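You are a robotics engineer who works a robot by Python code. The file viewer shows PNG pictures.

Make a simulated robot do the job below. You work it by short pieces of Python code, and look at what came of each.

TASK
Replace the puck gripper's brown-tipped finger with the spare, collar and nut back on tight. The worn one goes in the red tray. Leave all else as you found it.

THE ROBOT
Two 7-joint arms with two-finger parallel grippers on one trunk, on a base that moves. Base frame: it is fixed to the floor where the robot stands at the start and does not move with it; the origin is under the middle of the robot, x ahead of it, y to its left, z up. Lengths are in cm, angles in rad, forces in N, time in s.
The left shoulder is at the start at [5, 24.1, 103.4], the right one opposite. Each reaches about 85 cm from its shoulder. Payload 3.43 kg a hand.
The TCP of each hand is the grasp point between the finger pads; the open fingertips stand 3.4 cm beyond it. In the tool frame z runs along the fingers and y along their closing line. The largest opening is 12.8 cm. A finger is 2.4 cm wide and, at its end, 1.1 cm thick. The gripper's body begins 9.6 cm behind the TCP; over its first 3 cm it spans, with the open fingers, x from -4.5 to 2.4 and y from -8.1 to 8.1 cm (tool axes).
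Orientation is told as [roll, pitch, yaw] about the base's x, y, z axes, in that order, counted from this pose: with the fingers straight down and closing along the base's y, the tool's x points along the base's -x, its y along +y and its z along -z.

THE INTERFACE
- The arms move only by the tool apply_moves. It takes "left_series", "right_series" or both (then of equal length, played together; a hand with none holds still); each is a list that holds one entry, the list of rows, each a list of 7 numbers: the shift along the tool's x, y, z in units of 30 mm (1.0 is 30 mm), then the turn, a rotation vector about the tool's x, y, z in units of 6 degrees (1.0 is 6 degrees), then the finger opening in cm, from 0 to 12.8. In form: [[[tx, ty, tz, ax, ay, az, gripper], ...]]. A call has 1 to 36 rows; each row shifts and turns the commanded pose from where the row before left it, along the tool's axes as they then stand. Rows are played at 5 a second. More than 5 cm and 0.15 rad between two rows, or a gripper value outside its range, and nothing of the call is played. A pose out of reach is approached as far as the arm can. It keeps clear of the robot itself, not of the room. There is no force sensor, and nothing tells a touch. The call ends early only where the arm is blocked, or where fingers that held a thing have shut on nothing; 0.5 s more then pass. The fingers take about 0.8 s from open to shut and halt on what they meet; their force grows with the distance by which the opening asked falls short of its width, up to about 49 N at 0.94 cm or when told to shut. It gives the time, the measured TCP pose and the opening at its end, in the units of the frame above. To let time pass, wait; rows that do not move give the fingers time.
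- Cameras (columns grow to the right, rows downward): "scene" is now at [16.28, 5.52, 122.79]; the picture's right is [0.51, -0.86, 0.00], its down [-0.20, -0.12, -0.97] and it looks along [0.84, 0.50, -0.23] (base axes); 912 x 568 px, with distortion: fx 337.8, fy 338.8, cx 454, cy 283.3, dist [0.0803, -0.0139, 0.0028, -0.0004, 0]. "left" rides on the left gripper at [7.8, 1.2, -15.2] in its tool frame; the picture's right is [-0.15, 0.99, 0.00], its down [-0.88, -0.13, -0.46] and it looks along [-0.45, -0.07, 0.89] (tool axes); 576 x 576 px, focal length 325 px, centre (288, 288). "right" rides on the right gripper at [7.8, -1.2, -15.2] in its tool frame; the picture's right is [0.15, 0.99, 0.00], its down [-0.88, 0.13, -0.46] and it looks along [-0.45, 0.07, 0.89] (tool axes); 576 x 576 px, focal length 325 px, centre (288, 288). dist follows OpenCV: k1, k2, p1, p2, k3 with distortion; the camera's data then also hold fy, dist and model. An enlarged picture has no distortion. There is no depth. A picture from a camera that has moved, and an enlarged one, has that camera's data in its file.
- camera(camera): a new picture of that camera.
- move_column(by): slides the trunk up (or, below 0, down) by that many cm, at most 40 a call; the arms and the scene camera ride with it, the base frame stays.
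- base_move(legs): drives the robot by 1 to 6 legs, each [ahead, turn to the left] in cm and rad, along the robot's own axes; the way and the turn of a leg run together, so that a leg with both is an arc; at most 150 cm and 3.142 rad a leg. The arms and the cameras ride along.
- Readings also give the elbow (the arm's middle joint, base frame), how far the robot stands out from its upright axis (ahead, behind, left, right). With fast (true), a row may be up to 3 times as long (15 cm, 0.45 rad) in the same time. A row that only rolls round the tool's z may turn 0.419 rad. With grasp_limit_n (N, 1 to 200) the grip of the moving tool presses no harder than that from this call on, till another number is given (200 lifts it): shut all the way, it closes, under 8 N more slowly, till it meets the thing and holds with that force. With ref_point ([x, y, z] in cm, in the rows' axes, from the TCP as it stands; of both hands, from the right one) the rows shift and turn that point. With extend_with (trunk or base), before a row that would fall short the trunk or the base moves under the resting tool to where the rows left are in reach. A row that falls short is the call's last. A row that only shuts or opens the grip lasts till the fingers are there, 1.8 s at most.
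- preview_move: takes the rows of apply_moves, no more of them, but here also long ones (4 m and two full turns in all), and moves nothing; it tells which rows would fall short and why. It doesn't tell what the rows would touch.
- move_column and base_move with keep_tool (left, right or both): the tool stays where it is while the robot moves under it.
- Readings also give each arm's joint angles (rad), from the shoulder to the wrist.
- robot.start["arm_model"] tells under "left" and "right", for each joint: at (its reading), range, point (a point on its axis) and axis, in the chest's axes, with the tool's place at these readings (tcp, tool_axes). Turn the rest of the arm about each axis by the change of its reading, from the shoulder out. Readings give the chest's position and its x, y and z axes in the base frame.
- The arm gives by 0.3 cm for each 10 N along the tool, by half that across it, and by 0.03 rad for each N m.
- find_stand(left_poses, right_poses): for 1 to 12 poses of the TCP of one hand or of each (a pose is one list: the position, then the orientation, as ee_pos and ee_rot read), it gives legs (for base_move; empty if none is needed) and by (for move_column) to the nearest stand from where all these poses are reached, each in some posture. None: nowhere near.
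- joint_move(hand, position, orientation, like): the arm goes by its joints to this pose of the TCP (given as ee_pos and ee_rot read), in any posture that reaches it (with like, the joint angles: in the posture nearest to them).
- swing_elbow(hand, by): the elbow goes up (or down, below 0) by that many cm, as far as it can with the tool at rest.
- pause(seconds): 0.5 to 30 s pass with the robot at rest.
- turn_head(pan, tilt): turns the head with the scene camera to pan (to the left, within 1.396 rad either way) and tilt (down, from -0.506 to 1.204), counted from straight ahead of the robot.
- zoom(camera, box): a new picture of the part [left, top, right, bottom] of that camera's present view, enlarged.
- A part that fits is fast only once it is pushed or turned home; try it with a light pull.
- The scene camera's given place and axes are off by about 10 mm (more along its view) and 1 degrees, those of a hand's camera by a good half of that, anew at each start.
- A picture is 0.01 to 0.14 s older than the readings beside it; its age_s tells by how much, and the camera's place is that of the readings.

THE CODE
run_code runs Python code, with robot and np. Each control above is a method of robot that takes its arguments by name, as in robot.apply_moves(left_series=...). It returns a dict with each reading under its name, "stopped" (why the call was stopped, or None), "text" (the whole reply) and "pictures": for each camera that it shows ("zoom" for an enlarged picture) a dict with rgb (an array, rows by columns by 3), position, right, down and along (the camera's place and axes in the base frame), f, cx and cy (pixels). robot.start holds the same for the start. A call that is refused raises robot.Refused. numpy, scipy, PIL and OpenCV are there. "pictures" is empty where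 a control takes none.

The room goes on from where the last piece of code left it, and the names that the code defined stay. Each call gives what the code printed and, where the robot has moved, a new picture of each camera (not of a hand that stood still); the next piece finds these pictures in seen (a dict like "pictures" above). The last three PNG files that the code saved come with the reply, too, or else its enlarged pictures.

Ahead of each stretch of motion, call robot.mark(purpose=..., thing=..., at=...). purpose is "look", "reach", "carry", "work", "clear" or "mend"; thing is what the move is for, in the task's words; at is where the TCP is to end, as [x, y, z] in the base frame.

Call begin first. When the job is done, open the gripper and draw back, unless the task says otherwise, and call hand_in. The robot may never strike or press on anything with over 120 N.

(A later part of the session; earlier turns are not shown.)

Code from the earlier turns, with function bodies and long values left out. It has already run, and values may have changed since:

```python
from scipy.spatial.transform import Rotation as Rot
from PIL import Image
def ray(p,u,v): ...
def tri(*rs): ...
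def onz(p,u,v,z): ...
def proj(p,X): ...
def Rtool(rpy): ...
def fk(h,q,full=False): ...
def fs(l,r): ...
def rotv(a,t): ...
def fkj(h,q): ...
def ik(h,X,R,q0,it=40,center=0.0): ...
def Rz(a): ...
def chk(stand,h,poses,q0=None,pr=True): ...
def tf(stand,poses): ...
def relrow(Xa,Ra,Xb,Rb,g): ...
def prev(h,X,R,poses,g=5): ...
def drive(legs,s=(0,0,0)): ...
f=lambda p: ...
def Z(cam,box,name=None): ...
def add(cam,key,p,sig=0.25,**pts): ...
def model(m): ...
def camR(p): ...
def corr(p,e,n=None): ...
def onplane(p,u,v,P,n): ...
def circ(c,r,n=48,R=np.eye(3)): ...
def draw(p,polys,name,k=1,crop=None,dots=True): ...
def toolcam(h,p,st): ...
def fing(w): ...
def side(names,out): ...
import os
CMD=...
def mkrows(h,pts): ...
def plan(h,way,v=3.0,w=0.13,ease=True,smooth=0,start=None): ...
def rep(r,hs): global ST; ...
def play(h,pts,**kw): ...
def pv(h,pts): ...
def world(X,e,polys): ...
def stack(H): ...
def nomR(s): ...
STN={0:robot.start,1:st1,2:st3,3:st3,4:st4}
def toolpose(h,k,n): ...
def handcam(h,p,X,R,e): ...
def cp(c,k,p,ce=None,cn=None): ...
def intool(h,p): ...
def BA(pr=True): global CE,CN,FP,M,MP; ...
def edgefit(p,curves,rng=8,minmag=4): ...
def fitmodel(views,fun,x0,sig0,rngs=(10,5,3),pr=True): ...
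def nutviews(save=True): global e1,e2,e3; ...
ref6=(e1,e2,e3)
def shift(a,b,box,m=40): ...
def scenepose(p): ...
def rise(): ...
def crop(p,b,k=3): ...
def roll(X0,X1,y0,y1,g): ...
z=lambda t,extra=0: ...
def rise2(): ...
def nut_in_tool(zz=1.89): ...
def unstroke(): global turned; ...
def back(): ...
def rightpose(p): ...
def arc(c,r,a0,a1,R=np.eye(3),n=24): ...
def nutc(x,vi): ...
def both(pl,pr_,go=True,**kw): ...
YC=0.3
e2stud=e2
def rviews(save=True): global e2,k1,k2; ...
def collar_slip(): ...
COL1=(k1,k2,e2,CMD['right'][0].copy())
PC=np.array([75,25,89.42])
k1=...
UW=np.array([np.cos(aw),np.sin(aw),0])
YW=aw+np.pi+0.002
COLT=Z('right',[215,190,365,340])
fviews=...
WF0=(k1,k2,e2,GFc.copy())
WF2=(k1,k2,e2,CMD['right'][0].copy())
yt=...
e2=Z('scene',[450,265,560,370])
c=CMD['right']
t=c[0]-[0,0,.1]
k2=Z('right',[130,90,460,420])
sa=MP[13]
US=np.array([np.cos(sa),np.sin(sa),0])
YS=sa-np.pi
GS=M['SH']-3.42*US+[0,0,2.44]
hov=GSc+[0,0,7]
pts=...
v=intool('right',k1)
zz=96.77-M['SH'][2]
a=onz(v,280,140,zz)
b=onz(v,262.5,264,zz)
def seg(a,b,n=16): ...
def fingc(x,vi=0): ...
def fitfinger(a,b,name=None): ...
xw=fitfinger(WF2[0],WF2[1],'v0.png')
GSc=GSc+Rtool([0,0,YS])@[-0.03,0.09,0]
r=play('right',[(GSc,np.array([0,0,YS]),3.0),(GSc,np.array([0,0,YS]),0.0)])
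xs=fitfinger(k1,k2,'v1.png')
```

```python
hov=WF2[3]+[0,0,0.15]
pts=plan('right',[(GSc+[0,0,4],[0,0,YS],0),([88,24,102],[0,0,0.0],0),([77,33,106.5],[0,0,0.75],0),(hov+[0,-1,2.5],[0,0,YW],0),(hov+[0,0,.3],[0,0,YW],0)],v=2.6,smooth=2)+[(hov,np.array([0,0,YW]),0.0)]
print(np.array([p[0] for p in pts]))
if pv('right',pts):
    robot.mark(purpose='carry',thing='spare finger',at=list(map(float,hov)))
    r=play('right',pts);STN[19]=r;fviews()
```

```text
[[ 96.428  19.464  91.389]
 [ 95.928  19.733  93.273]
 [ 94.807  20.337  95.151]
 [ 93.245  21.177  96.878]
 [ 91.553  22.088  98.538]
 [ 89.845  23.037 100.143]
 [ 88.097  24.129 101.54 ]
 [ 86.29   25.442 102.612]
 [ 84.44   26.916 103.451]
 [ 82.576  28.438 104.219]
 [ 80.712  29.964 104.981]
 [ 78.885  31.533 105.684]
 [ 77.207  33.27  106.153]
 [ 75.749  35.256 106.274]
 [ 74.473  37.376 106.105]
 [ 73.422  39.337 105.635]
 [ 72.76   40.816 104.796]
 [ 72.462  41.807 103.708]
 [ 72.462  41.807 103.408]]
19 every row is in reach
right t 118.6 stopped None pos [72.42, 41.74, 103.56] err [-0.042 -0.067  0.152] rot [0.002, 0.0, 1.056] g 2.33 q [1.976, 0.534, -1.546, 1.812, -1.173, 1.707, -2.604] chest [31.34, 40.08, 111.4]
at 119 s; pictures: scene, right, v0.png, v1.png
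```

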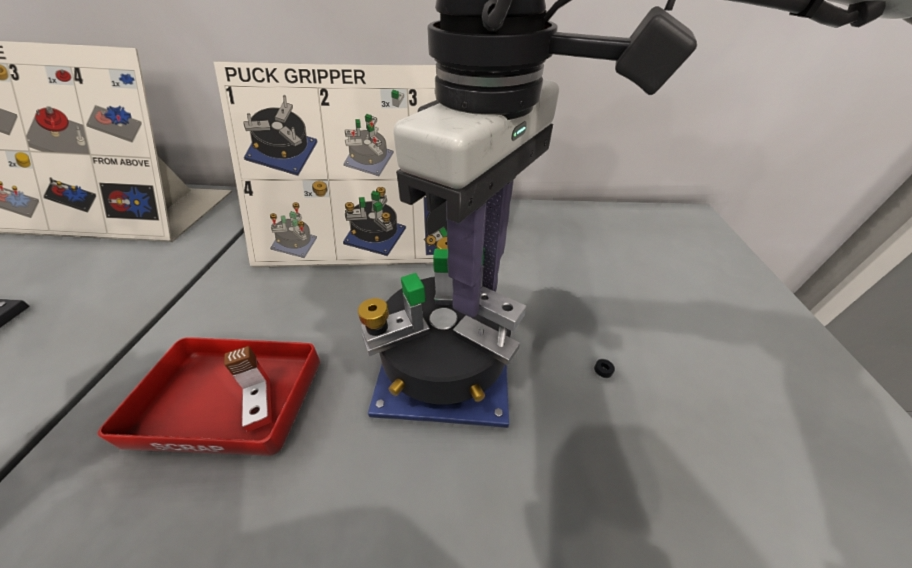

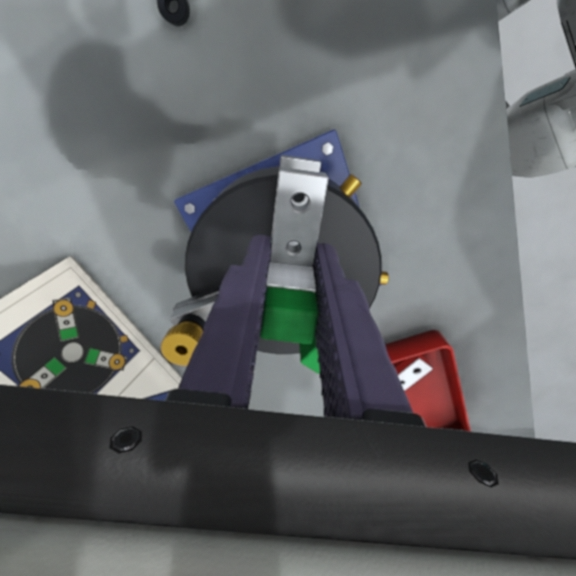

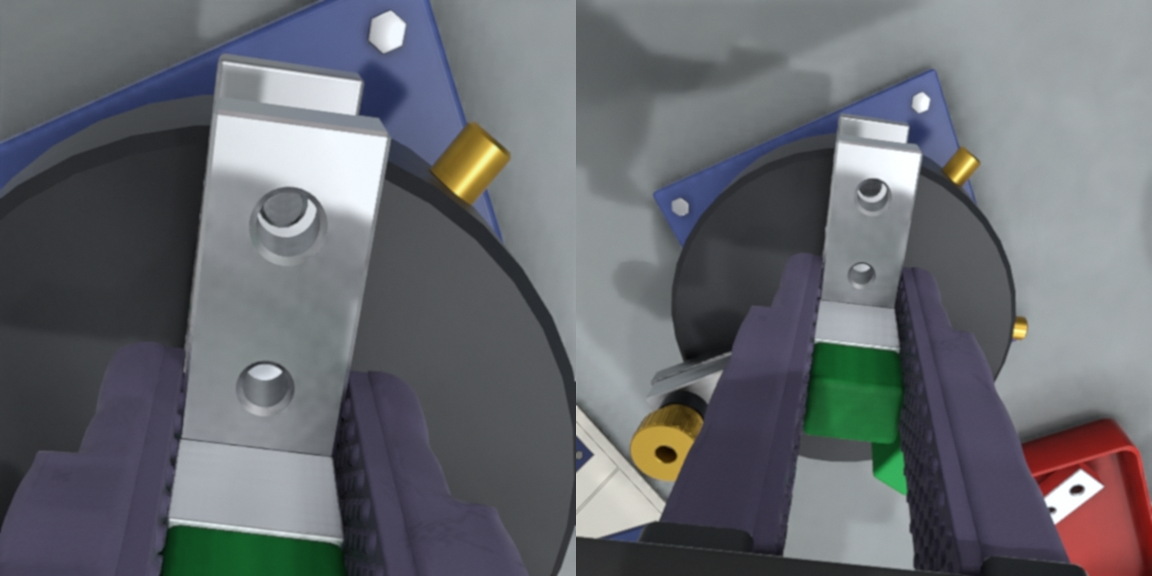

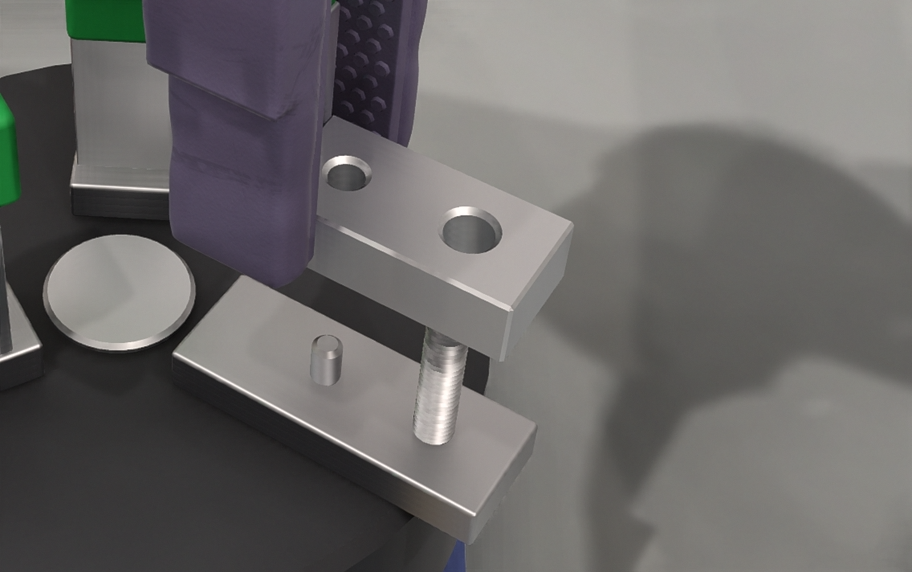

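```python
add('right',19,k1,T0=(283.5,205),BFR=(387,32));add('right',19,k2,BBR=(680.5-576,207),N2=(665.5-576,454))
add('right',15,WF2[0],T0=(287.5,204),BFR=(394,30.5));add('right',15,WF2[1],BBR=(682.5-576,207.5),N2=(666-576,456.5))
BA(False);SREF=cp('scene',5,ref6[1])
q=cp('right',19,k1);s=scenepose(e2)
hs=tri(ray(q,288.5,226),ray(s,470,229.5));hd=tri(ray(q,265,388),ray(s,347,173));print(hs,hd,M['H0'],M['D0'])
ee=e2;e2=WF2[2];q=cp('right',15,WF2[0]);s2=scenepose(e2);e2=ee
print(tri(ray(q,286.5,227),ray(s2,468,230)),tri(ray(q,264.5,389),ray(s2,345,175)))
print('stud base',onz(s,435,427,M['H0'][2]-1.4),'dowel base',onz(s,326,373,M['H0'][2]-1.4))
X,R=toolpose('right',19,CN[('right',19)]);print(X,R.T@(M['T0']-X),R.T@(M['D0']-X),fitfinger(k1,k2))
```

```text
(array([ 70.749,  38.7  , 101.108]), [0.01, 0.01]) (array([ 71.926,  40.797, 101.105]), [0.01, 0.01]) [70.825 38.801 96.862] [72.012 40.883 96.862]
(array([ 70.853,  38.723, 100.921]), [0.0, 0.0]) (array([ 72.018,  40.83 , 100.899]), [0.0, 0.0])
stud base [70.878 38.778 95.462] dowel base [72.01  40.88  95.462]
n [148, 167] med 0.45
[ 72.444  41.711 103.521] [ 3.334 -0.031  4.43 ] [ 0.939 -0.044  6.658] [ 3.425 -0.02   2.452 -0.     0.014 -0.01 ]
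at 119 s; pictures: none, as the robot has not moved
```

```python
REF19=(k1,e2,hs[0],hd[0])
def holes():
    s=scenepose(e2);a,c1=shift(REF19[1],e2,(500,205,580,345),m=190);return a,c1
t=CMD['right'][0]+[0.085,0.09,-0.5]
robot.mark(purpose='carry',thing='spare finger',at=list(map(float,t-[0,0,3.75])))
r=play('right',plan('right',[(t+[0,0,.25],[0,0,YW],0),(t,[0,0,YW],0)],v=0.25));STN[20]=r;fviews()
print(shift(REF19[0],k1,(365,8,410,56)),shift(REF19[0],k1,(215,50,370,95)),shift(REF19[1],e2,(435,202,506,258)),shift(REF19[1],e2,(40,225,165,350)))
```

```text
right t 119.7 stopped None pos [72.63, 41.74, 102.9] err [ 0.083 -0.157 -0.008] rot [0.002, 0.0, 1.056] g 2.33 q [1.979, 0.532, -1.569, 1.812, -1.175, 1.686, -2.609] chest [31.34, 40.08, 111.45]
(array([ 7.696, -5.794], dtype=float32), 0.99) (array([ 9.51 , -7.071], dtype=float32), 0.99) (array([-10.526,  14.066], dtype=float32), 0.98) (array([0.509, 1.775], dtype=float32), 1.0)
at 120 s; pictures: scene, right, v0.png, v1.png
```

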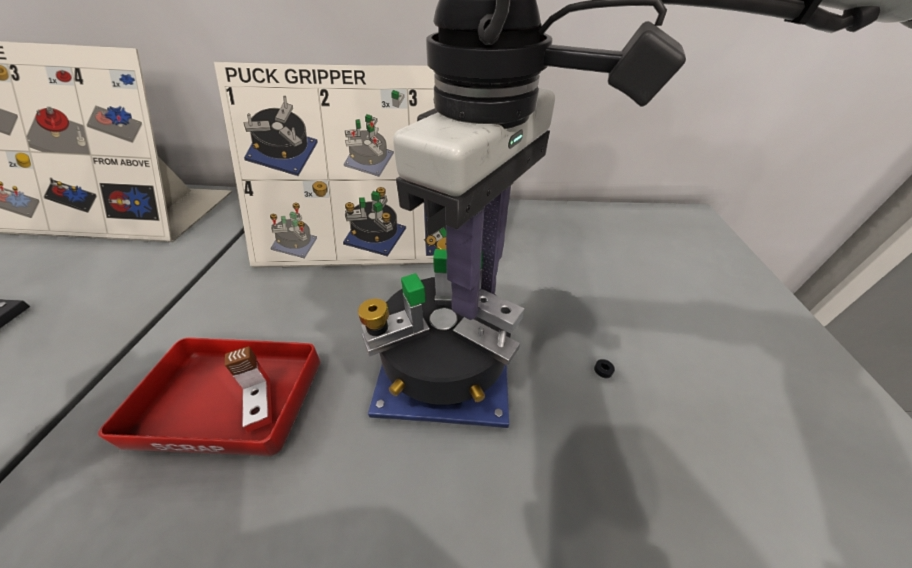

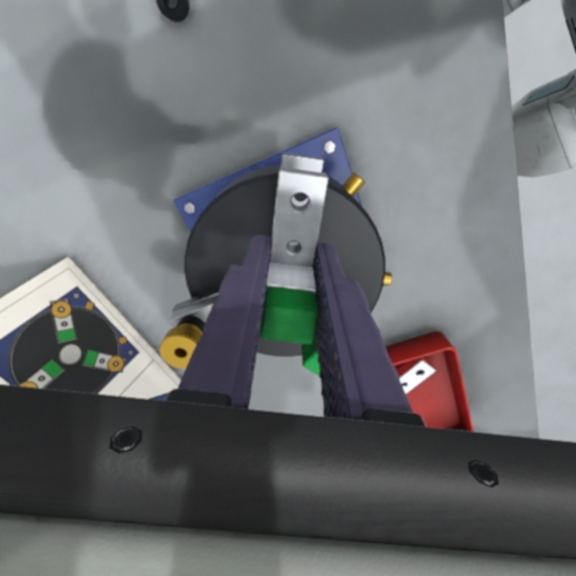

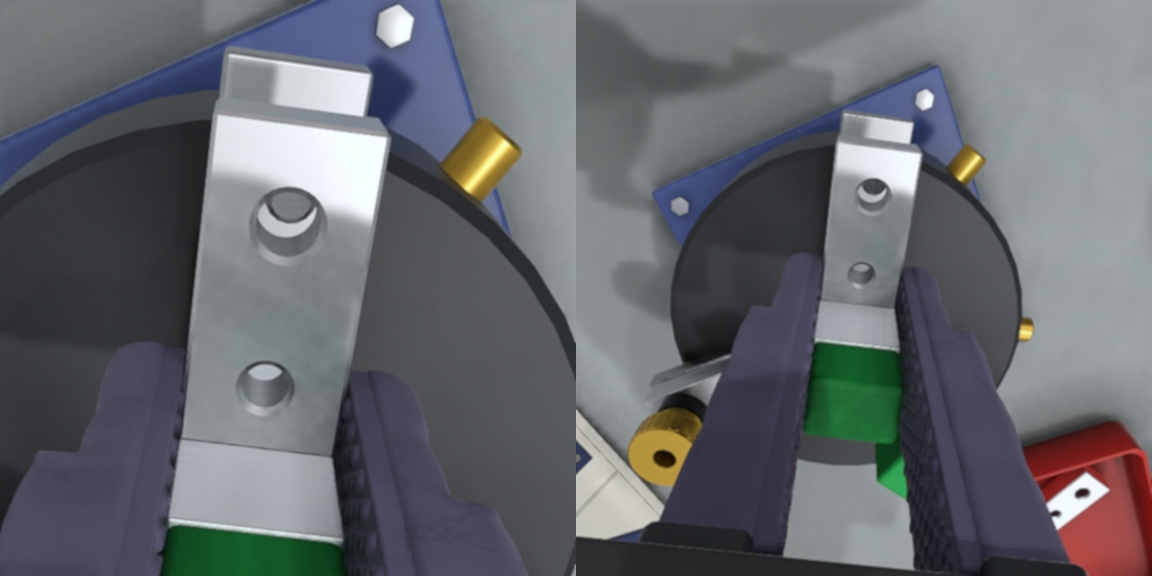

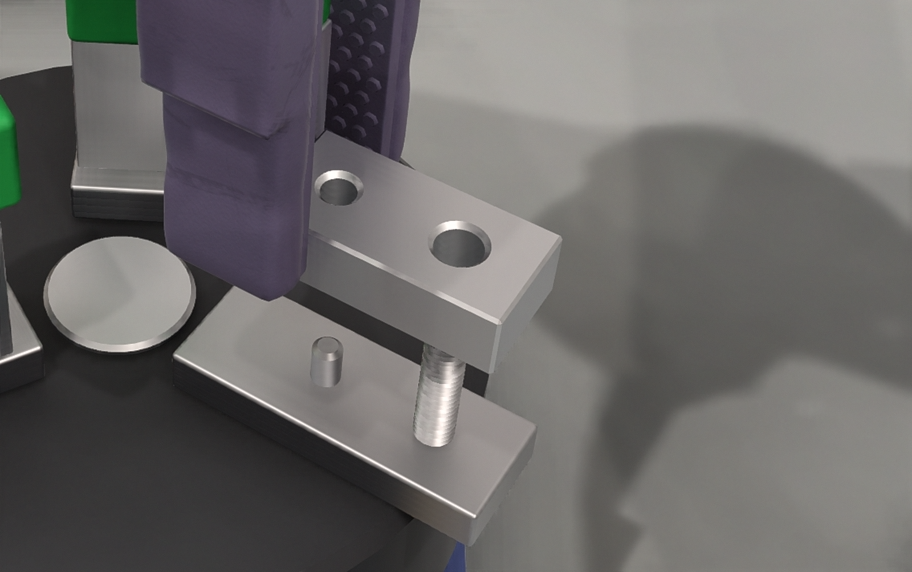

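```python
add('right',20,k1,T0=(292,201),BFR=(394.7,26.2));add('right',20,k2,BBR=(680-576,206),N2=(664.5-576,458.5))
BA(False);SREF=cp('scene',5,ref6[1])
q=cp('right',20,k1);s=scenepose(e2)
hs=tri(ray(q,288.5,226),ray(s,459.5,243.6));hd=tri(ray(q,265,388),ray(s,338.5,187));print(hs,hd,M['H0'],M['D0'])
```

```text
(array([ 70.937,  38.821, 100.592]), [0.02, 0.02]) (array([ 72.116,  40.921, 100.597]), [0.02, 0.02]) [70.828 38.8   96.858] [72.015 40.882 96.858]
at 120 s; pictures: none, as the robot has not moved
```

```python
t=CMD['right'][0]+[-0.075,-0.02,-0.1]
r=play('right',plan('right',[(t,[0,0,YW],0),(t-[0,0,0.8],[0,0,YW],0)],v=0.2));fviews(False)
a,c1=shift(REF19[1],e2,(500,205,580,345),m=120);b=shift(REF19[0],k1,(200,420,340,560));print(a,c1,b)
if a[1]>45 and np.abs(b[0]).max()<1.5:
    r=play('right',plan('right',[(t-[0,0,2.5],[0,0,YW],0)],v=0.35))
STN[21]=r;fviews();print(shift(REF19[0],k1,(200,420,340,560)))
```

```text
right t 120.9 stopped None pos [72.47, 41.9, 102.18] err [-0.002  0.023  0.172] rot [0.002, 0.0, 1.056] g 2.33 q [1.965, 0.536, -1.576, 1.827, -1.19, 1.672, -2.602] chest [31.34, 40.08, 111.45]
[-18.027  49.385] 0.9 (array([0.002, 0.022], dtype=float32), 1.0)
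right t 122.4 stopped None pos [72.46, 41.78, 100.48] err [-0.012 -0.097  0.172] rot [0.002, 0.001, 1.056] g 2.33 q [1.934, 0.543, -1.592, 1.854, -1.223, 1.644, -2.592] chest [31.34, 40.08, 111.45]
(array([0.043, 0.031], dtype=float32), 1.0)
at 122 s; pictures: scene, right, v0.png, v1.png
```

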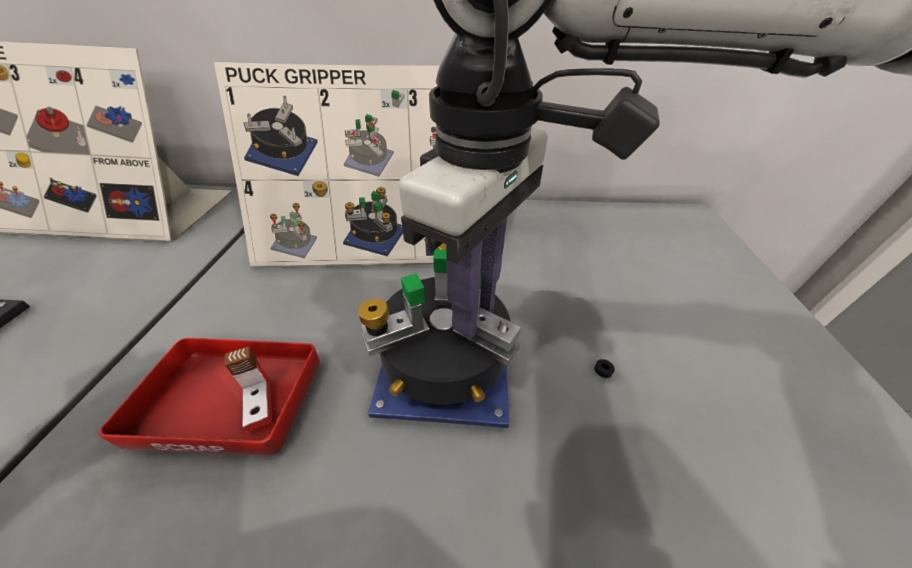

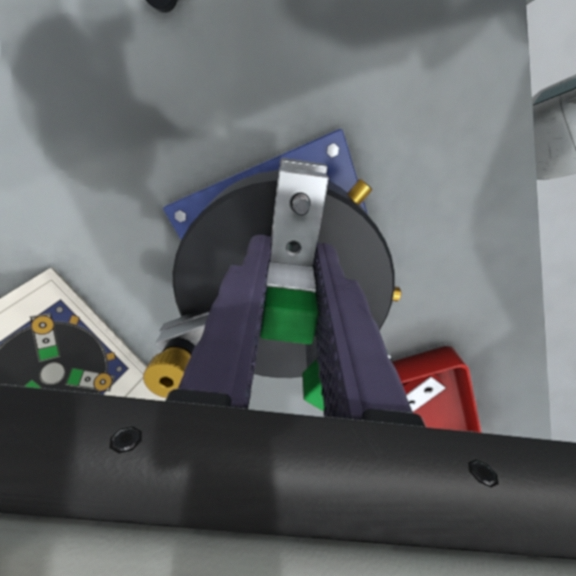

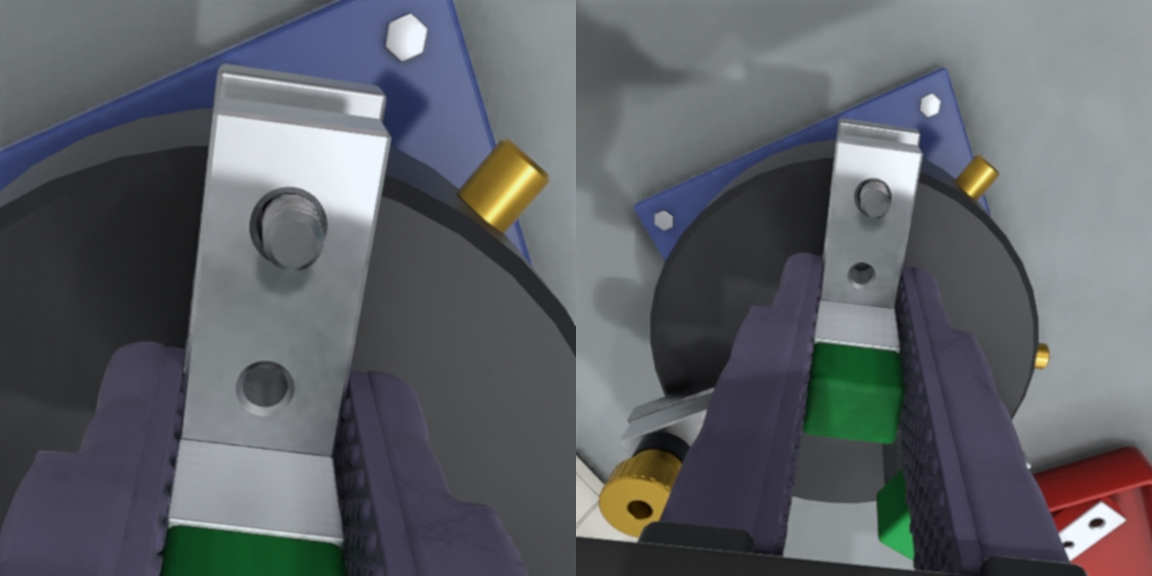

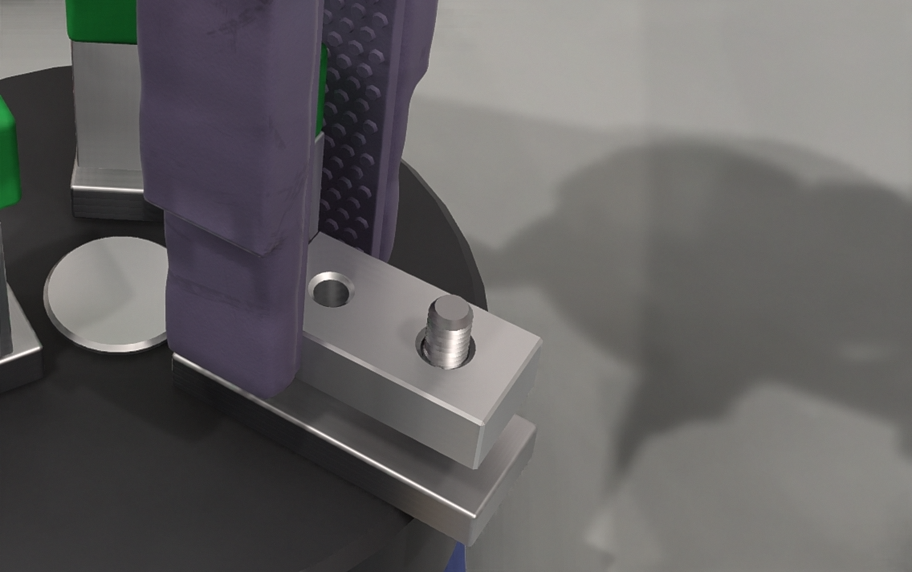

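```python
t=CMD['right'][0]-[0,0,1.25]
robot.mark(purpose='work',thing='spare finger',at=list(map(float,t)))
r=play('right',plan('right',[(t,[0,0,YW],0)],v=0.22));STN[22]=r;fviews()
print(shift(WF0[2],e2,(40,225,140,350)),shift(WF0[2],e2,(306,305,356,350)),shift(WF0[2],e2,(470,360,545,470)),shift(REF19[0],k1,(200,420,340,560)))
Image.fromarray(np.hstack([crop(WF0[2],(270,260,560,560),2),crop(e2,(270,260,560,560),2)])).save('v2.png')
```

```text
right t 124.0 stopped None pos [72.66, 41.82, 99.29] err [ 0.188 -0.057  0.232] rot [0.0, 0.001, 1.056] g 2.33 q [1.915, 0.545, -1.602, 1.866, -1.246, 1.627, -2.587] chest [31.38, 39.99, 111.41]
(array([0.215, 0.779], dtype=float32), 1.0) (array([-3.474,  0.135], dtype=float32), 0.93) (array([-4.382,  0.924], dtype=float32), 0.93) (array([0.027, 0.046], dtype=float32), 1.0)
at 124 s; pictures: scene, right, v0.png, v1.png, v2.png
```

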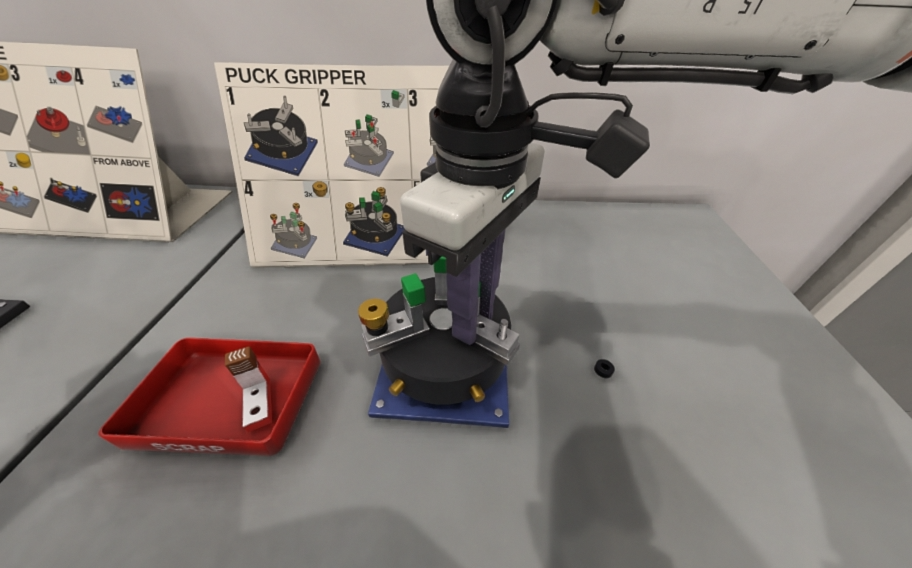

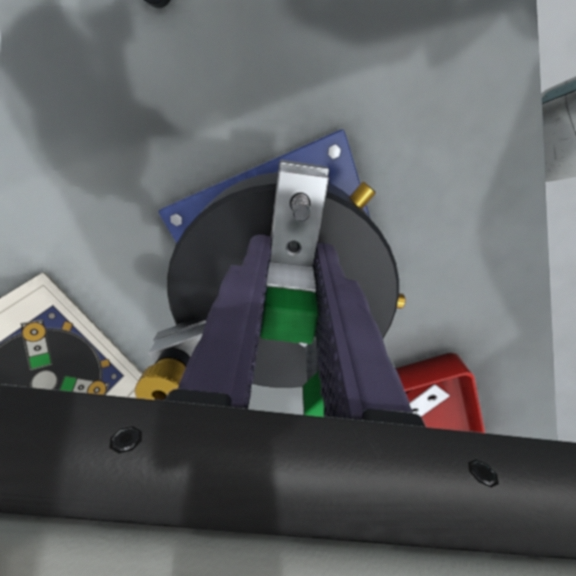

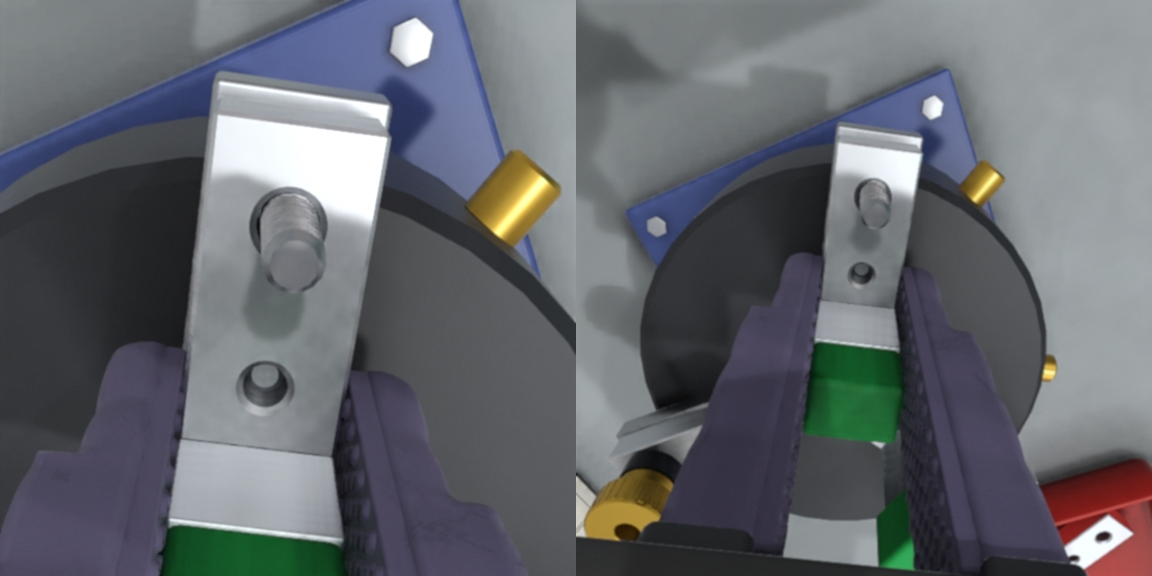

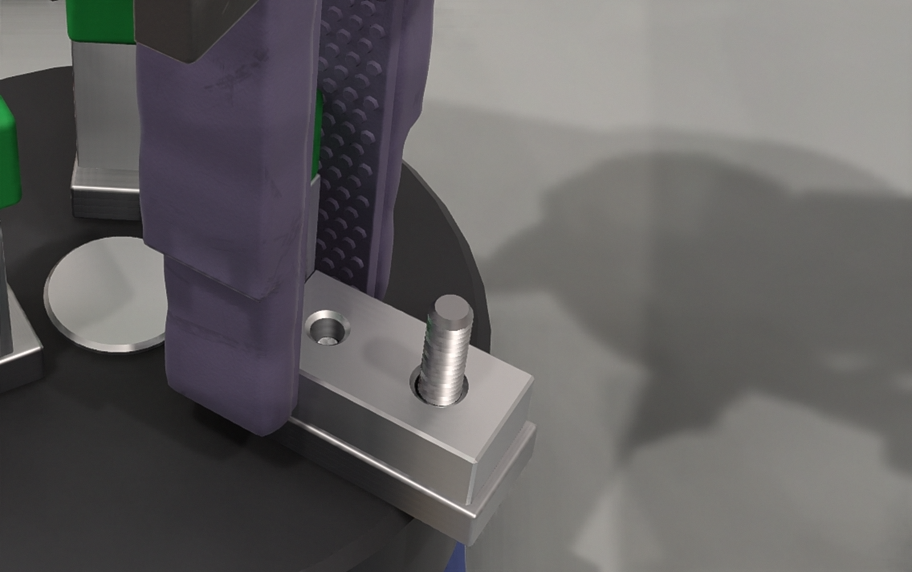

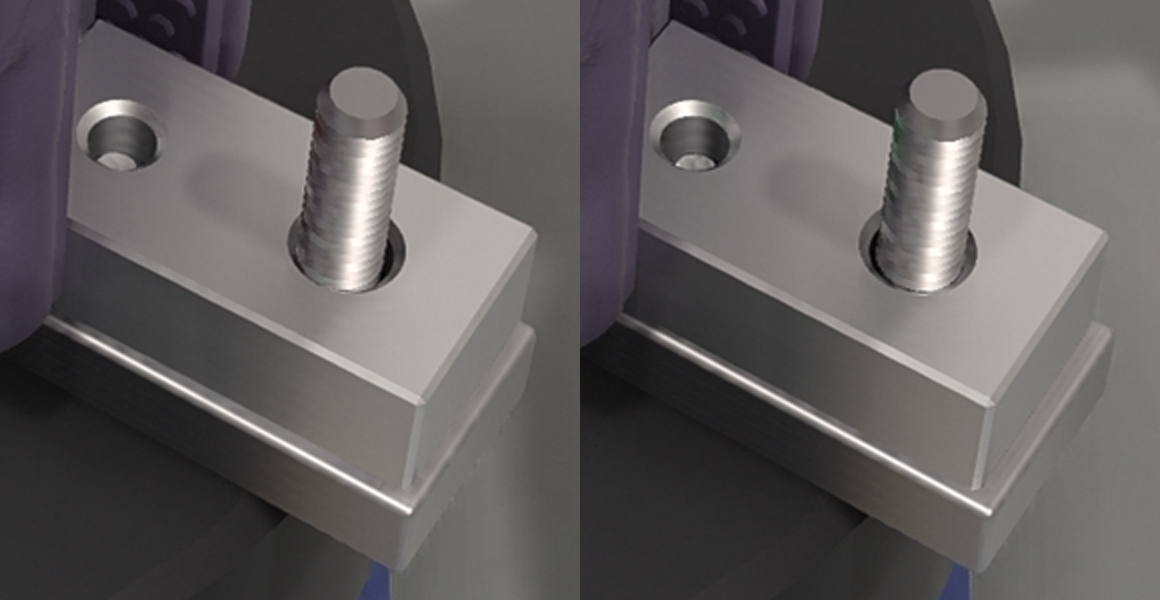

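```python
c=CMD['right'];t=c[0]+[0,0,0.12]
robot.mark(purpose='clear',thing='spare finger',at=list(map(float,t)))
r=play('right',[(c[0],c[1],3.5)])
pts=plan('right',[(t+[0,0,3]+0.3*UW,[0,0,YW],3.6),(t+[0,0,6.5]+3*UW,[0,0,YW],3.6),([71.5,33,106],[0,0,0.8],3.6),([74,27,101],[0,0,0.45],3.6),(PC+[0,0,6],[0,0,YC],3.5),(PC+[0,0,.6],[0,0,YC],3.5)],v=2.6,smooth=1)+[(PC,np.array([0,0,YC]),3.5)]
print(np.array([np.r_[p[0],p[1][2]] for p in pts]))
if pv('right',pts):
    robot.mark(purpose='reach',thing='collar',at=list(map(float,PC)))
    r=play('right',pts);STN[23]=r;rviews(False)
    Image.fromarray(np.hstack([COLT['rgb'],k1['rgb']])).save('v0.png');Image.fromarray(e2['rgb']).save('v1.png');SEATED=e2
    def colc(x,vi=0):
        R=Rot.from_rotvec([0,x[3],0]).as_matrix();return [arc(x[:3],1.08,125,235,R),arc(x[:3]+0.95*R[:,2],1.1,-45,45,R),circ(x[:3],.55,R=R)]
    def fitcol(p,x0=[0,0,2.6,0]): return fitmodel([intool('right',p)],colc,x0,[1,1,.001,.001],rngs=(14,6,3))
    print(fitcol(COL1[0]),fitcol(COLT),fitcol(k1))
```

```text
right t 124.8 stopped None pos [72.51, 41.77, 99.27] err [ 0.038 -0.107  0.212] rot [0.001, 0.004, 1.055] g 3.42 q [1.913, 0.545, -1.604, 1.868, -1.246, 1.627, -2.585] chest [31.39, 39.99, 111.4]
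[[ 72.349  41.662 100.622   1.054]
 [ 71.985  41.024 102.659   1.054]
 [ 71.464  39.696 104.522   1.04 ]
 [ 71.212  37.692 105.545   0.984]
 [ 71.332  35.28  105.834   0.892]
 [ 71.719  32.927 105.44    0.786]
 [ 72.377  30.894 104.245   0.677]
 [ 73.162  29.01  102.675   0.567]
 [ 73.864  27.366 100.915   0.468]
 [ 74.393  26.219  98.758   0.391]
 [ 74.764  25.473  96.354   0.335]
 [ 74.957  25.086  93.863   0.306]
 [ 75.     25.     91.629   0.3  ]
 [ 75.     25.     90.02    0.3  ]
 [ 75.     25.     89.42    0.3  ]]
15 every row is in reach
right t 128.1 stopped None pos [75.14, 24.82, 89.5] err [ 0.14 -0.18  0.08] rot [0.002, 0.003, 0.302] g 3.42 q [1.822, 1.117, -1.798, 2.133, -1.475, 1.513, -2.159] chest [31.48, 40.1, 111.32]
n [78] med 0.39
n [94] med 0.24
n [93] med 0.25
[-0.061  0.008  2.6   -0.   ] [-0.102  0.01   2.6    0.   ] [-0.043  0.093  2.6    0.   ]
at 128 s; pictures: scene, right, v0.png, v1.png
```

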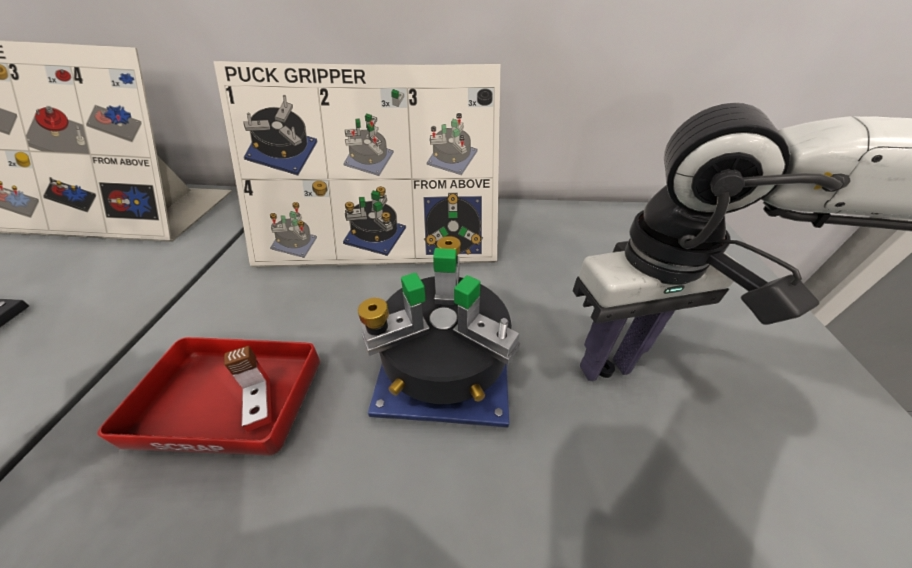

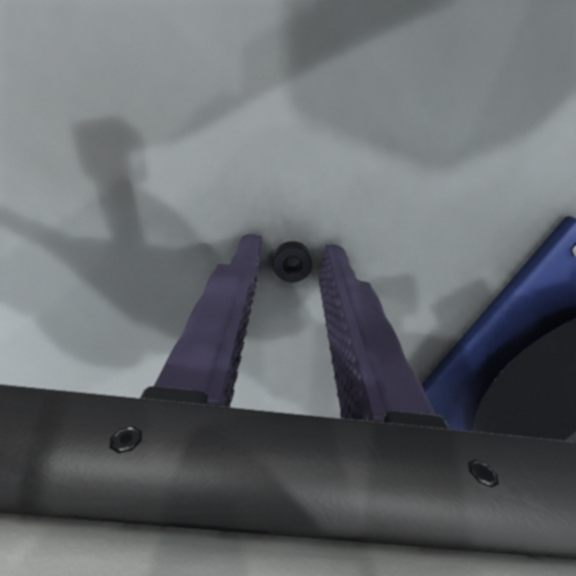

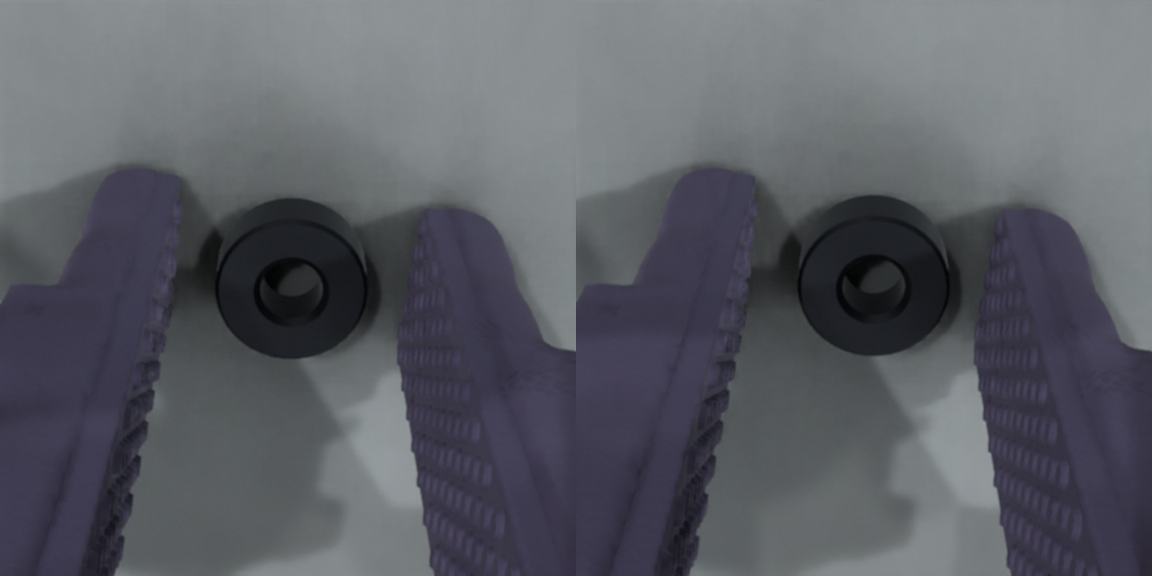

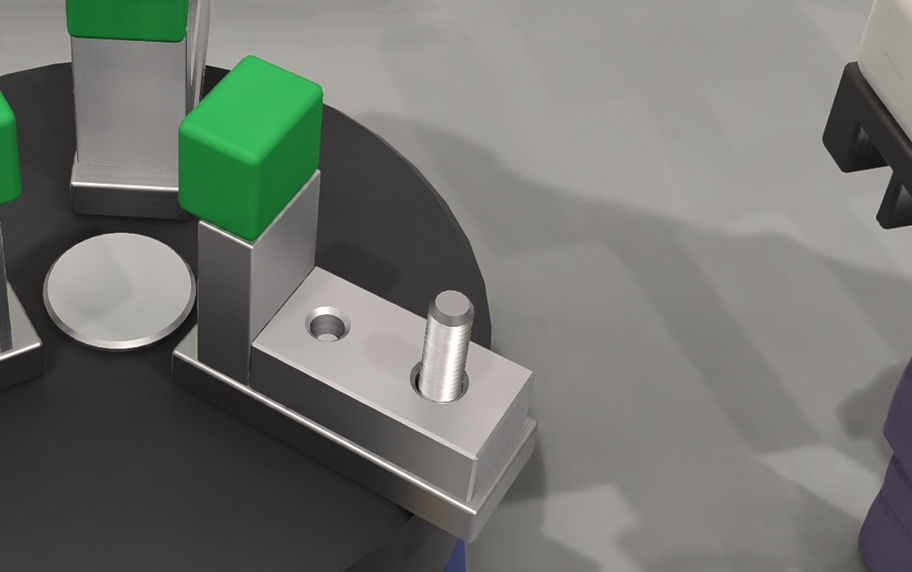

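```python
r=play('right',[(PC,np.array([0,0,YC]),0.0)]);rviews(False);print(fitcol(k1))
hov=COL1[3]+[0,0.05,0]
pts=plan('right',[(PC+[0,0,6],[0,0,YC],0),([73.5,29.5,103.5],[0,0,YC],0),(hov+[0.2,-1.5,1.8],[0,0,YC],0),(hov+[0,0,.4],[0,0,YC],0)],v=2.4,smooth=2)+[(hov,np.array([0,0,YC]),0.0)]
if 1.9<r['right_grip_width']<2.25 and pv('right',pts):
    robot.mark(purpose='carry',thing='collar',at=list(map(float,hov)))
    r=play('right',pts);STN[24]=r;rviews();print(fitcol(k1))
```

```text
right t 128.9 stopped None pos [75.15, 24.81, 89.51] err [ 0.15 -0.19  0.09] rot [0.002, 0.003, 0.302] g 2.03 q [1.822, 1.117, -1.798, 2.135, -1.475, 1.513, -2.159] chest [31.48, 40.1, 111.32]
n [89] med 0.23
[-0.035  0.011  2.6    0.   ]
13 every row is in reach
right t 131.9 stopped None pos [70.72, 38.69, 103.2] err [ 0.   -0.17  0.2 ] rot [0.002, 0.003, 0.302] g 2.03 q [2.053, 0.632, -1.616, 1.939, -1.119, 1.653, -1.843] chest [31.47, 40.08, 111.34]
n [80] med 0.28
[-0.038  0.01   2.6   -0.   ]
at 132 s; pictures: scene, right, v0.png, v1.png
```

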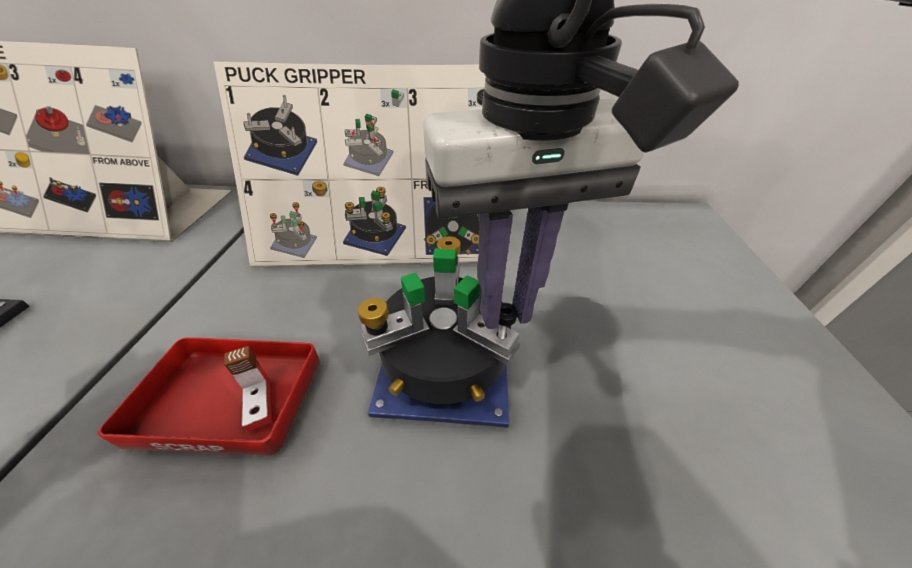

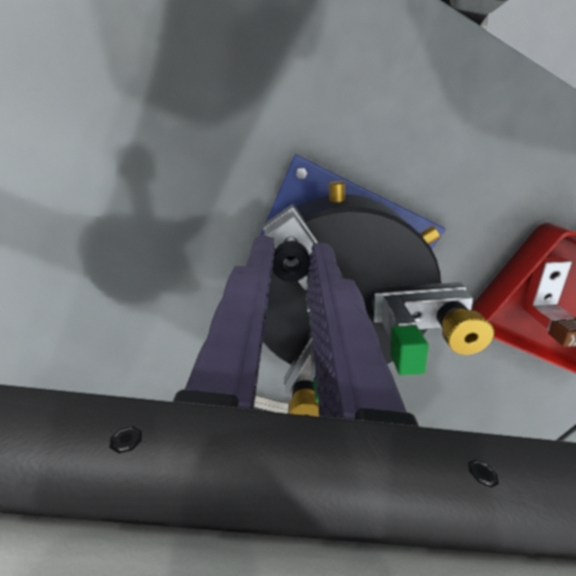

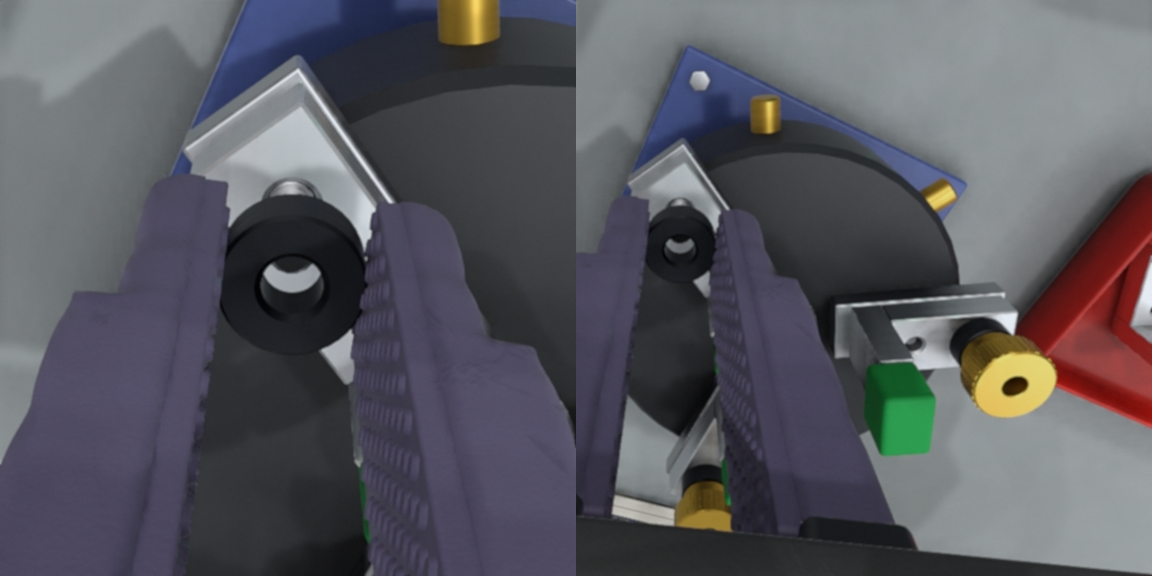

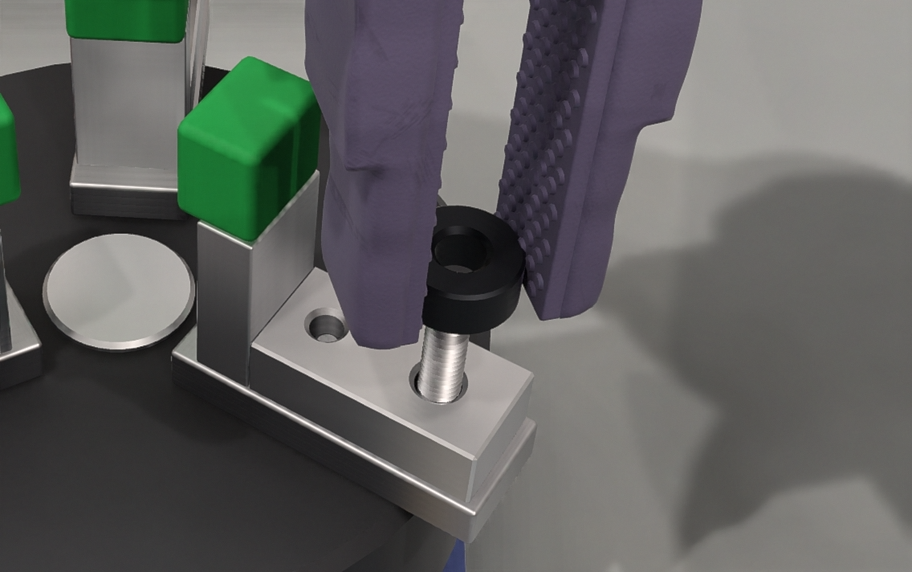

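```python
add('right',24,k2,BFR=(699.5-576,80.5),N1=(1015.5-576,385.5),D1=(914.5-576,344.5));add('right',24,k1,T0=(290.5,251))
BA(False);SREF=cp('scene',5,ref6[1])
cc=tri(ray(cp('right',24,k1),291.5,287.5),ray(scenepose(e2),461,251.5));print(cc,M['H0'])
d=M['H0']-cc[0];drop=cc[0][2]-1.0-M['H0'][2];d[2]=0;print(d,drop)
if np.abs(d).max()<0.15:
    t=CMD['right'][0]+0.7*d
    robot.mark(purpose='carry',thing='collar',at=list(map(float,t-[0,0,drop])))
    r=play('right',plan('right',[(t-[0,0,.2],[0,0,YC],0),(t-[0,0,1.2],[0,0,YC],0)],v=0.25));rviews()
```

```text
(array([ 70.831,  38.798, 100.456]), [0.02, 0.02]) [70.827 38.799 96.856]
[-0.004  0.001  0.   ] 2.599570766667398
right t 133.4 stopped None pos [70.9, 38.88, 101.82] err [0.183 0.019 0.02 ] rot [0.002, 0.003, 0.304] g 2.03 q [2.03, 0.635, -1.627, 1.957, -1.143, 1.632, -1.836] chest [31.48, 40.1, 111.34]
at 133 s; pictures: scene, right, v0.png, v1.png
```

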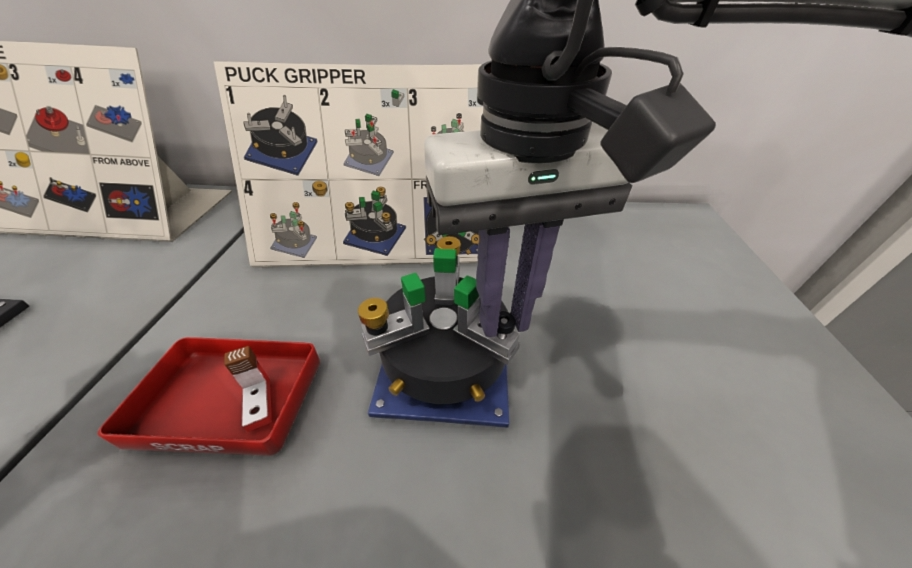

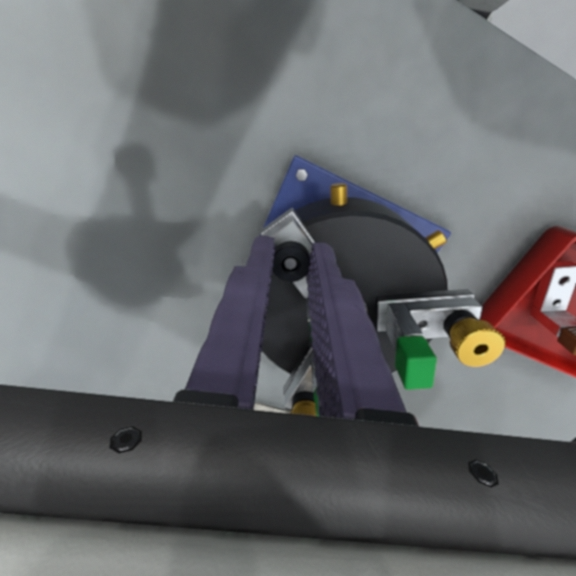

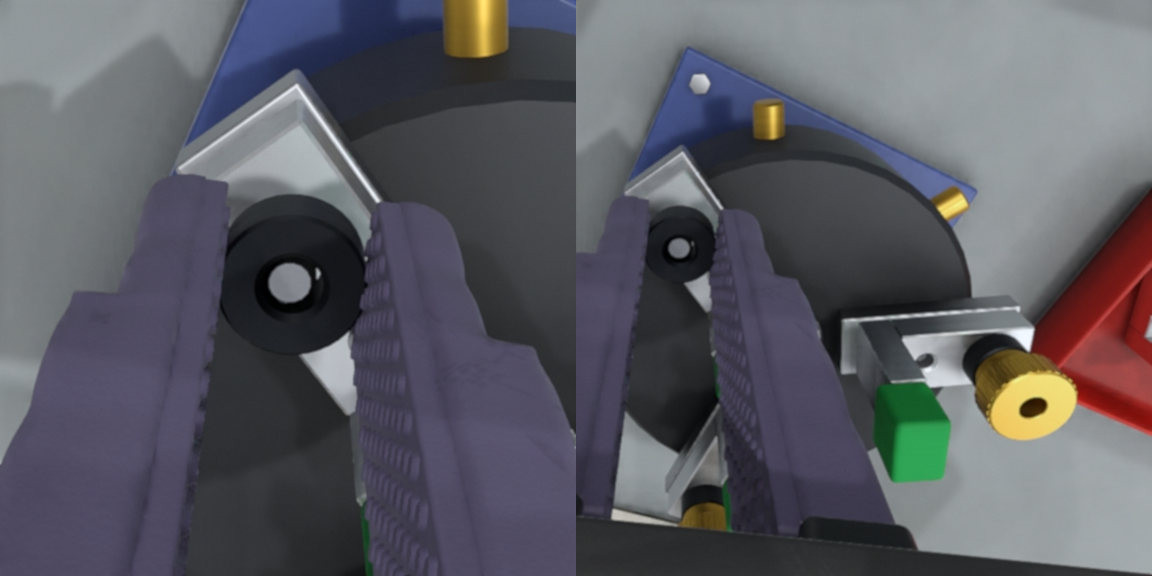

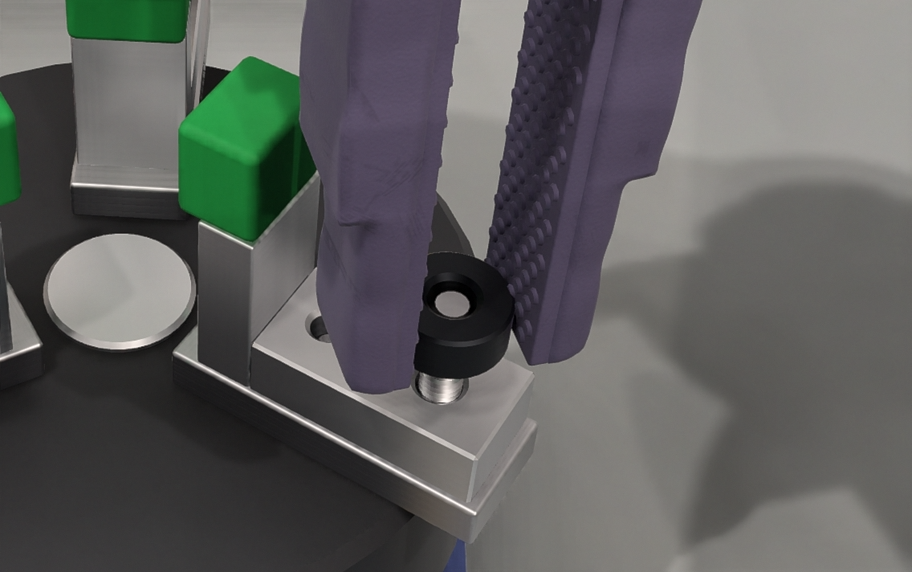

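```python
t=CMD['right'][0]-[0,0.01,1.43]
r=play('right',plan('right',[(t,[0,0,YC],0)],v=0.3)+[(t,np.array([0,0,YC]),3.2)]);rviews()
print(shift(e2stud,e2,(40,225,165,350)),shift(e2stud,e2,(392,375,505,432)))
```

```text
right t 135.1 stopped None pos [70.81, 38.72, 100.55] err [ 0.093 -0.131  0.18 ] rot [0.002, 0.005, 0.302] g 3.22 q [2.004, 0.642, -1.639, 1.977, -1.173, 1.611, -1.827] chest [31.47, 40.1, 111.34]
(array([-1.062,  1.334], dtype=float32), 0.99) (array([0.707, 2.151], dtype=float32), 0.94)
at 135 s; pictures: scene, right, v0.png, v1.png
```

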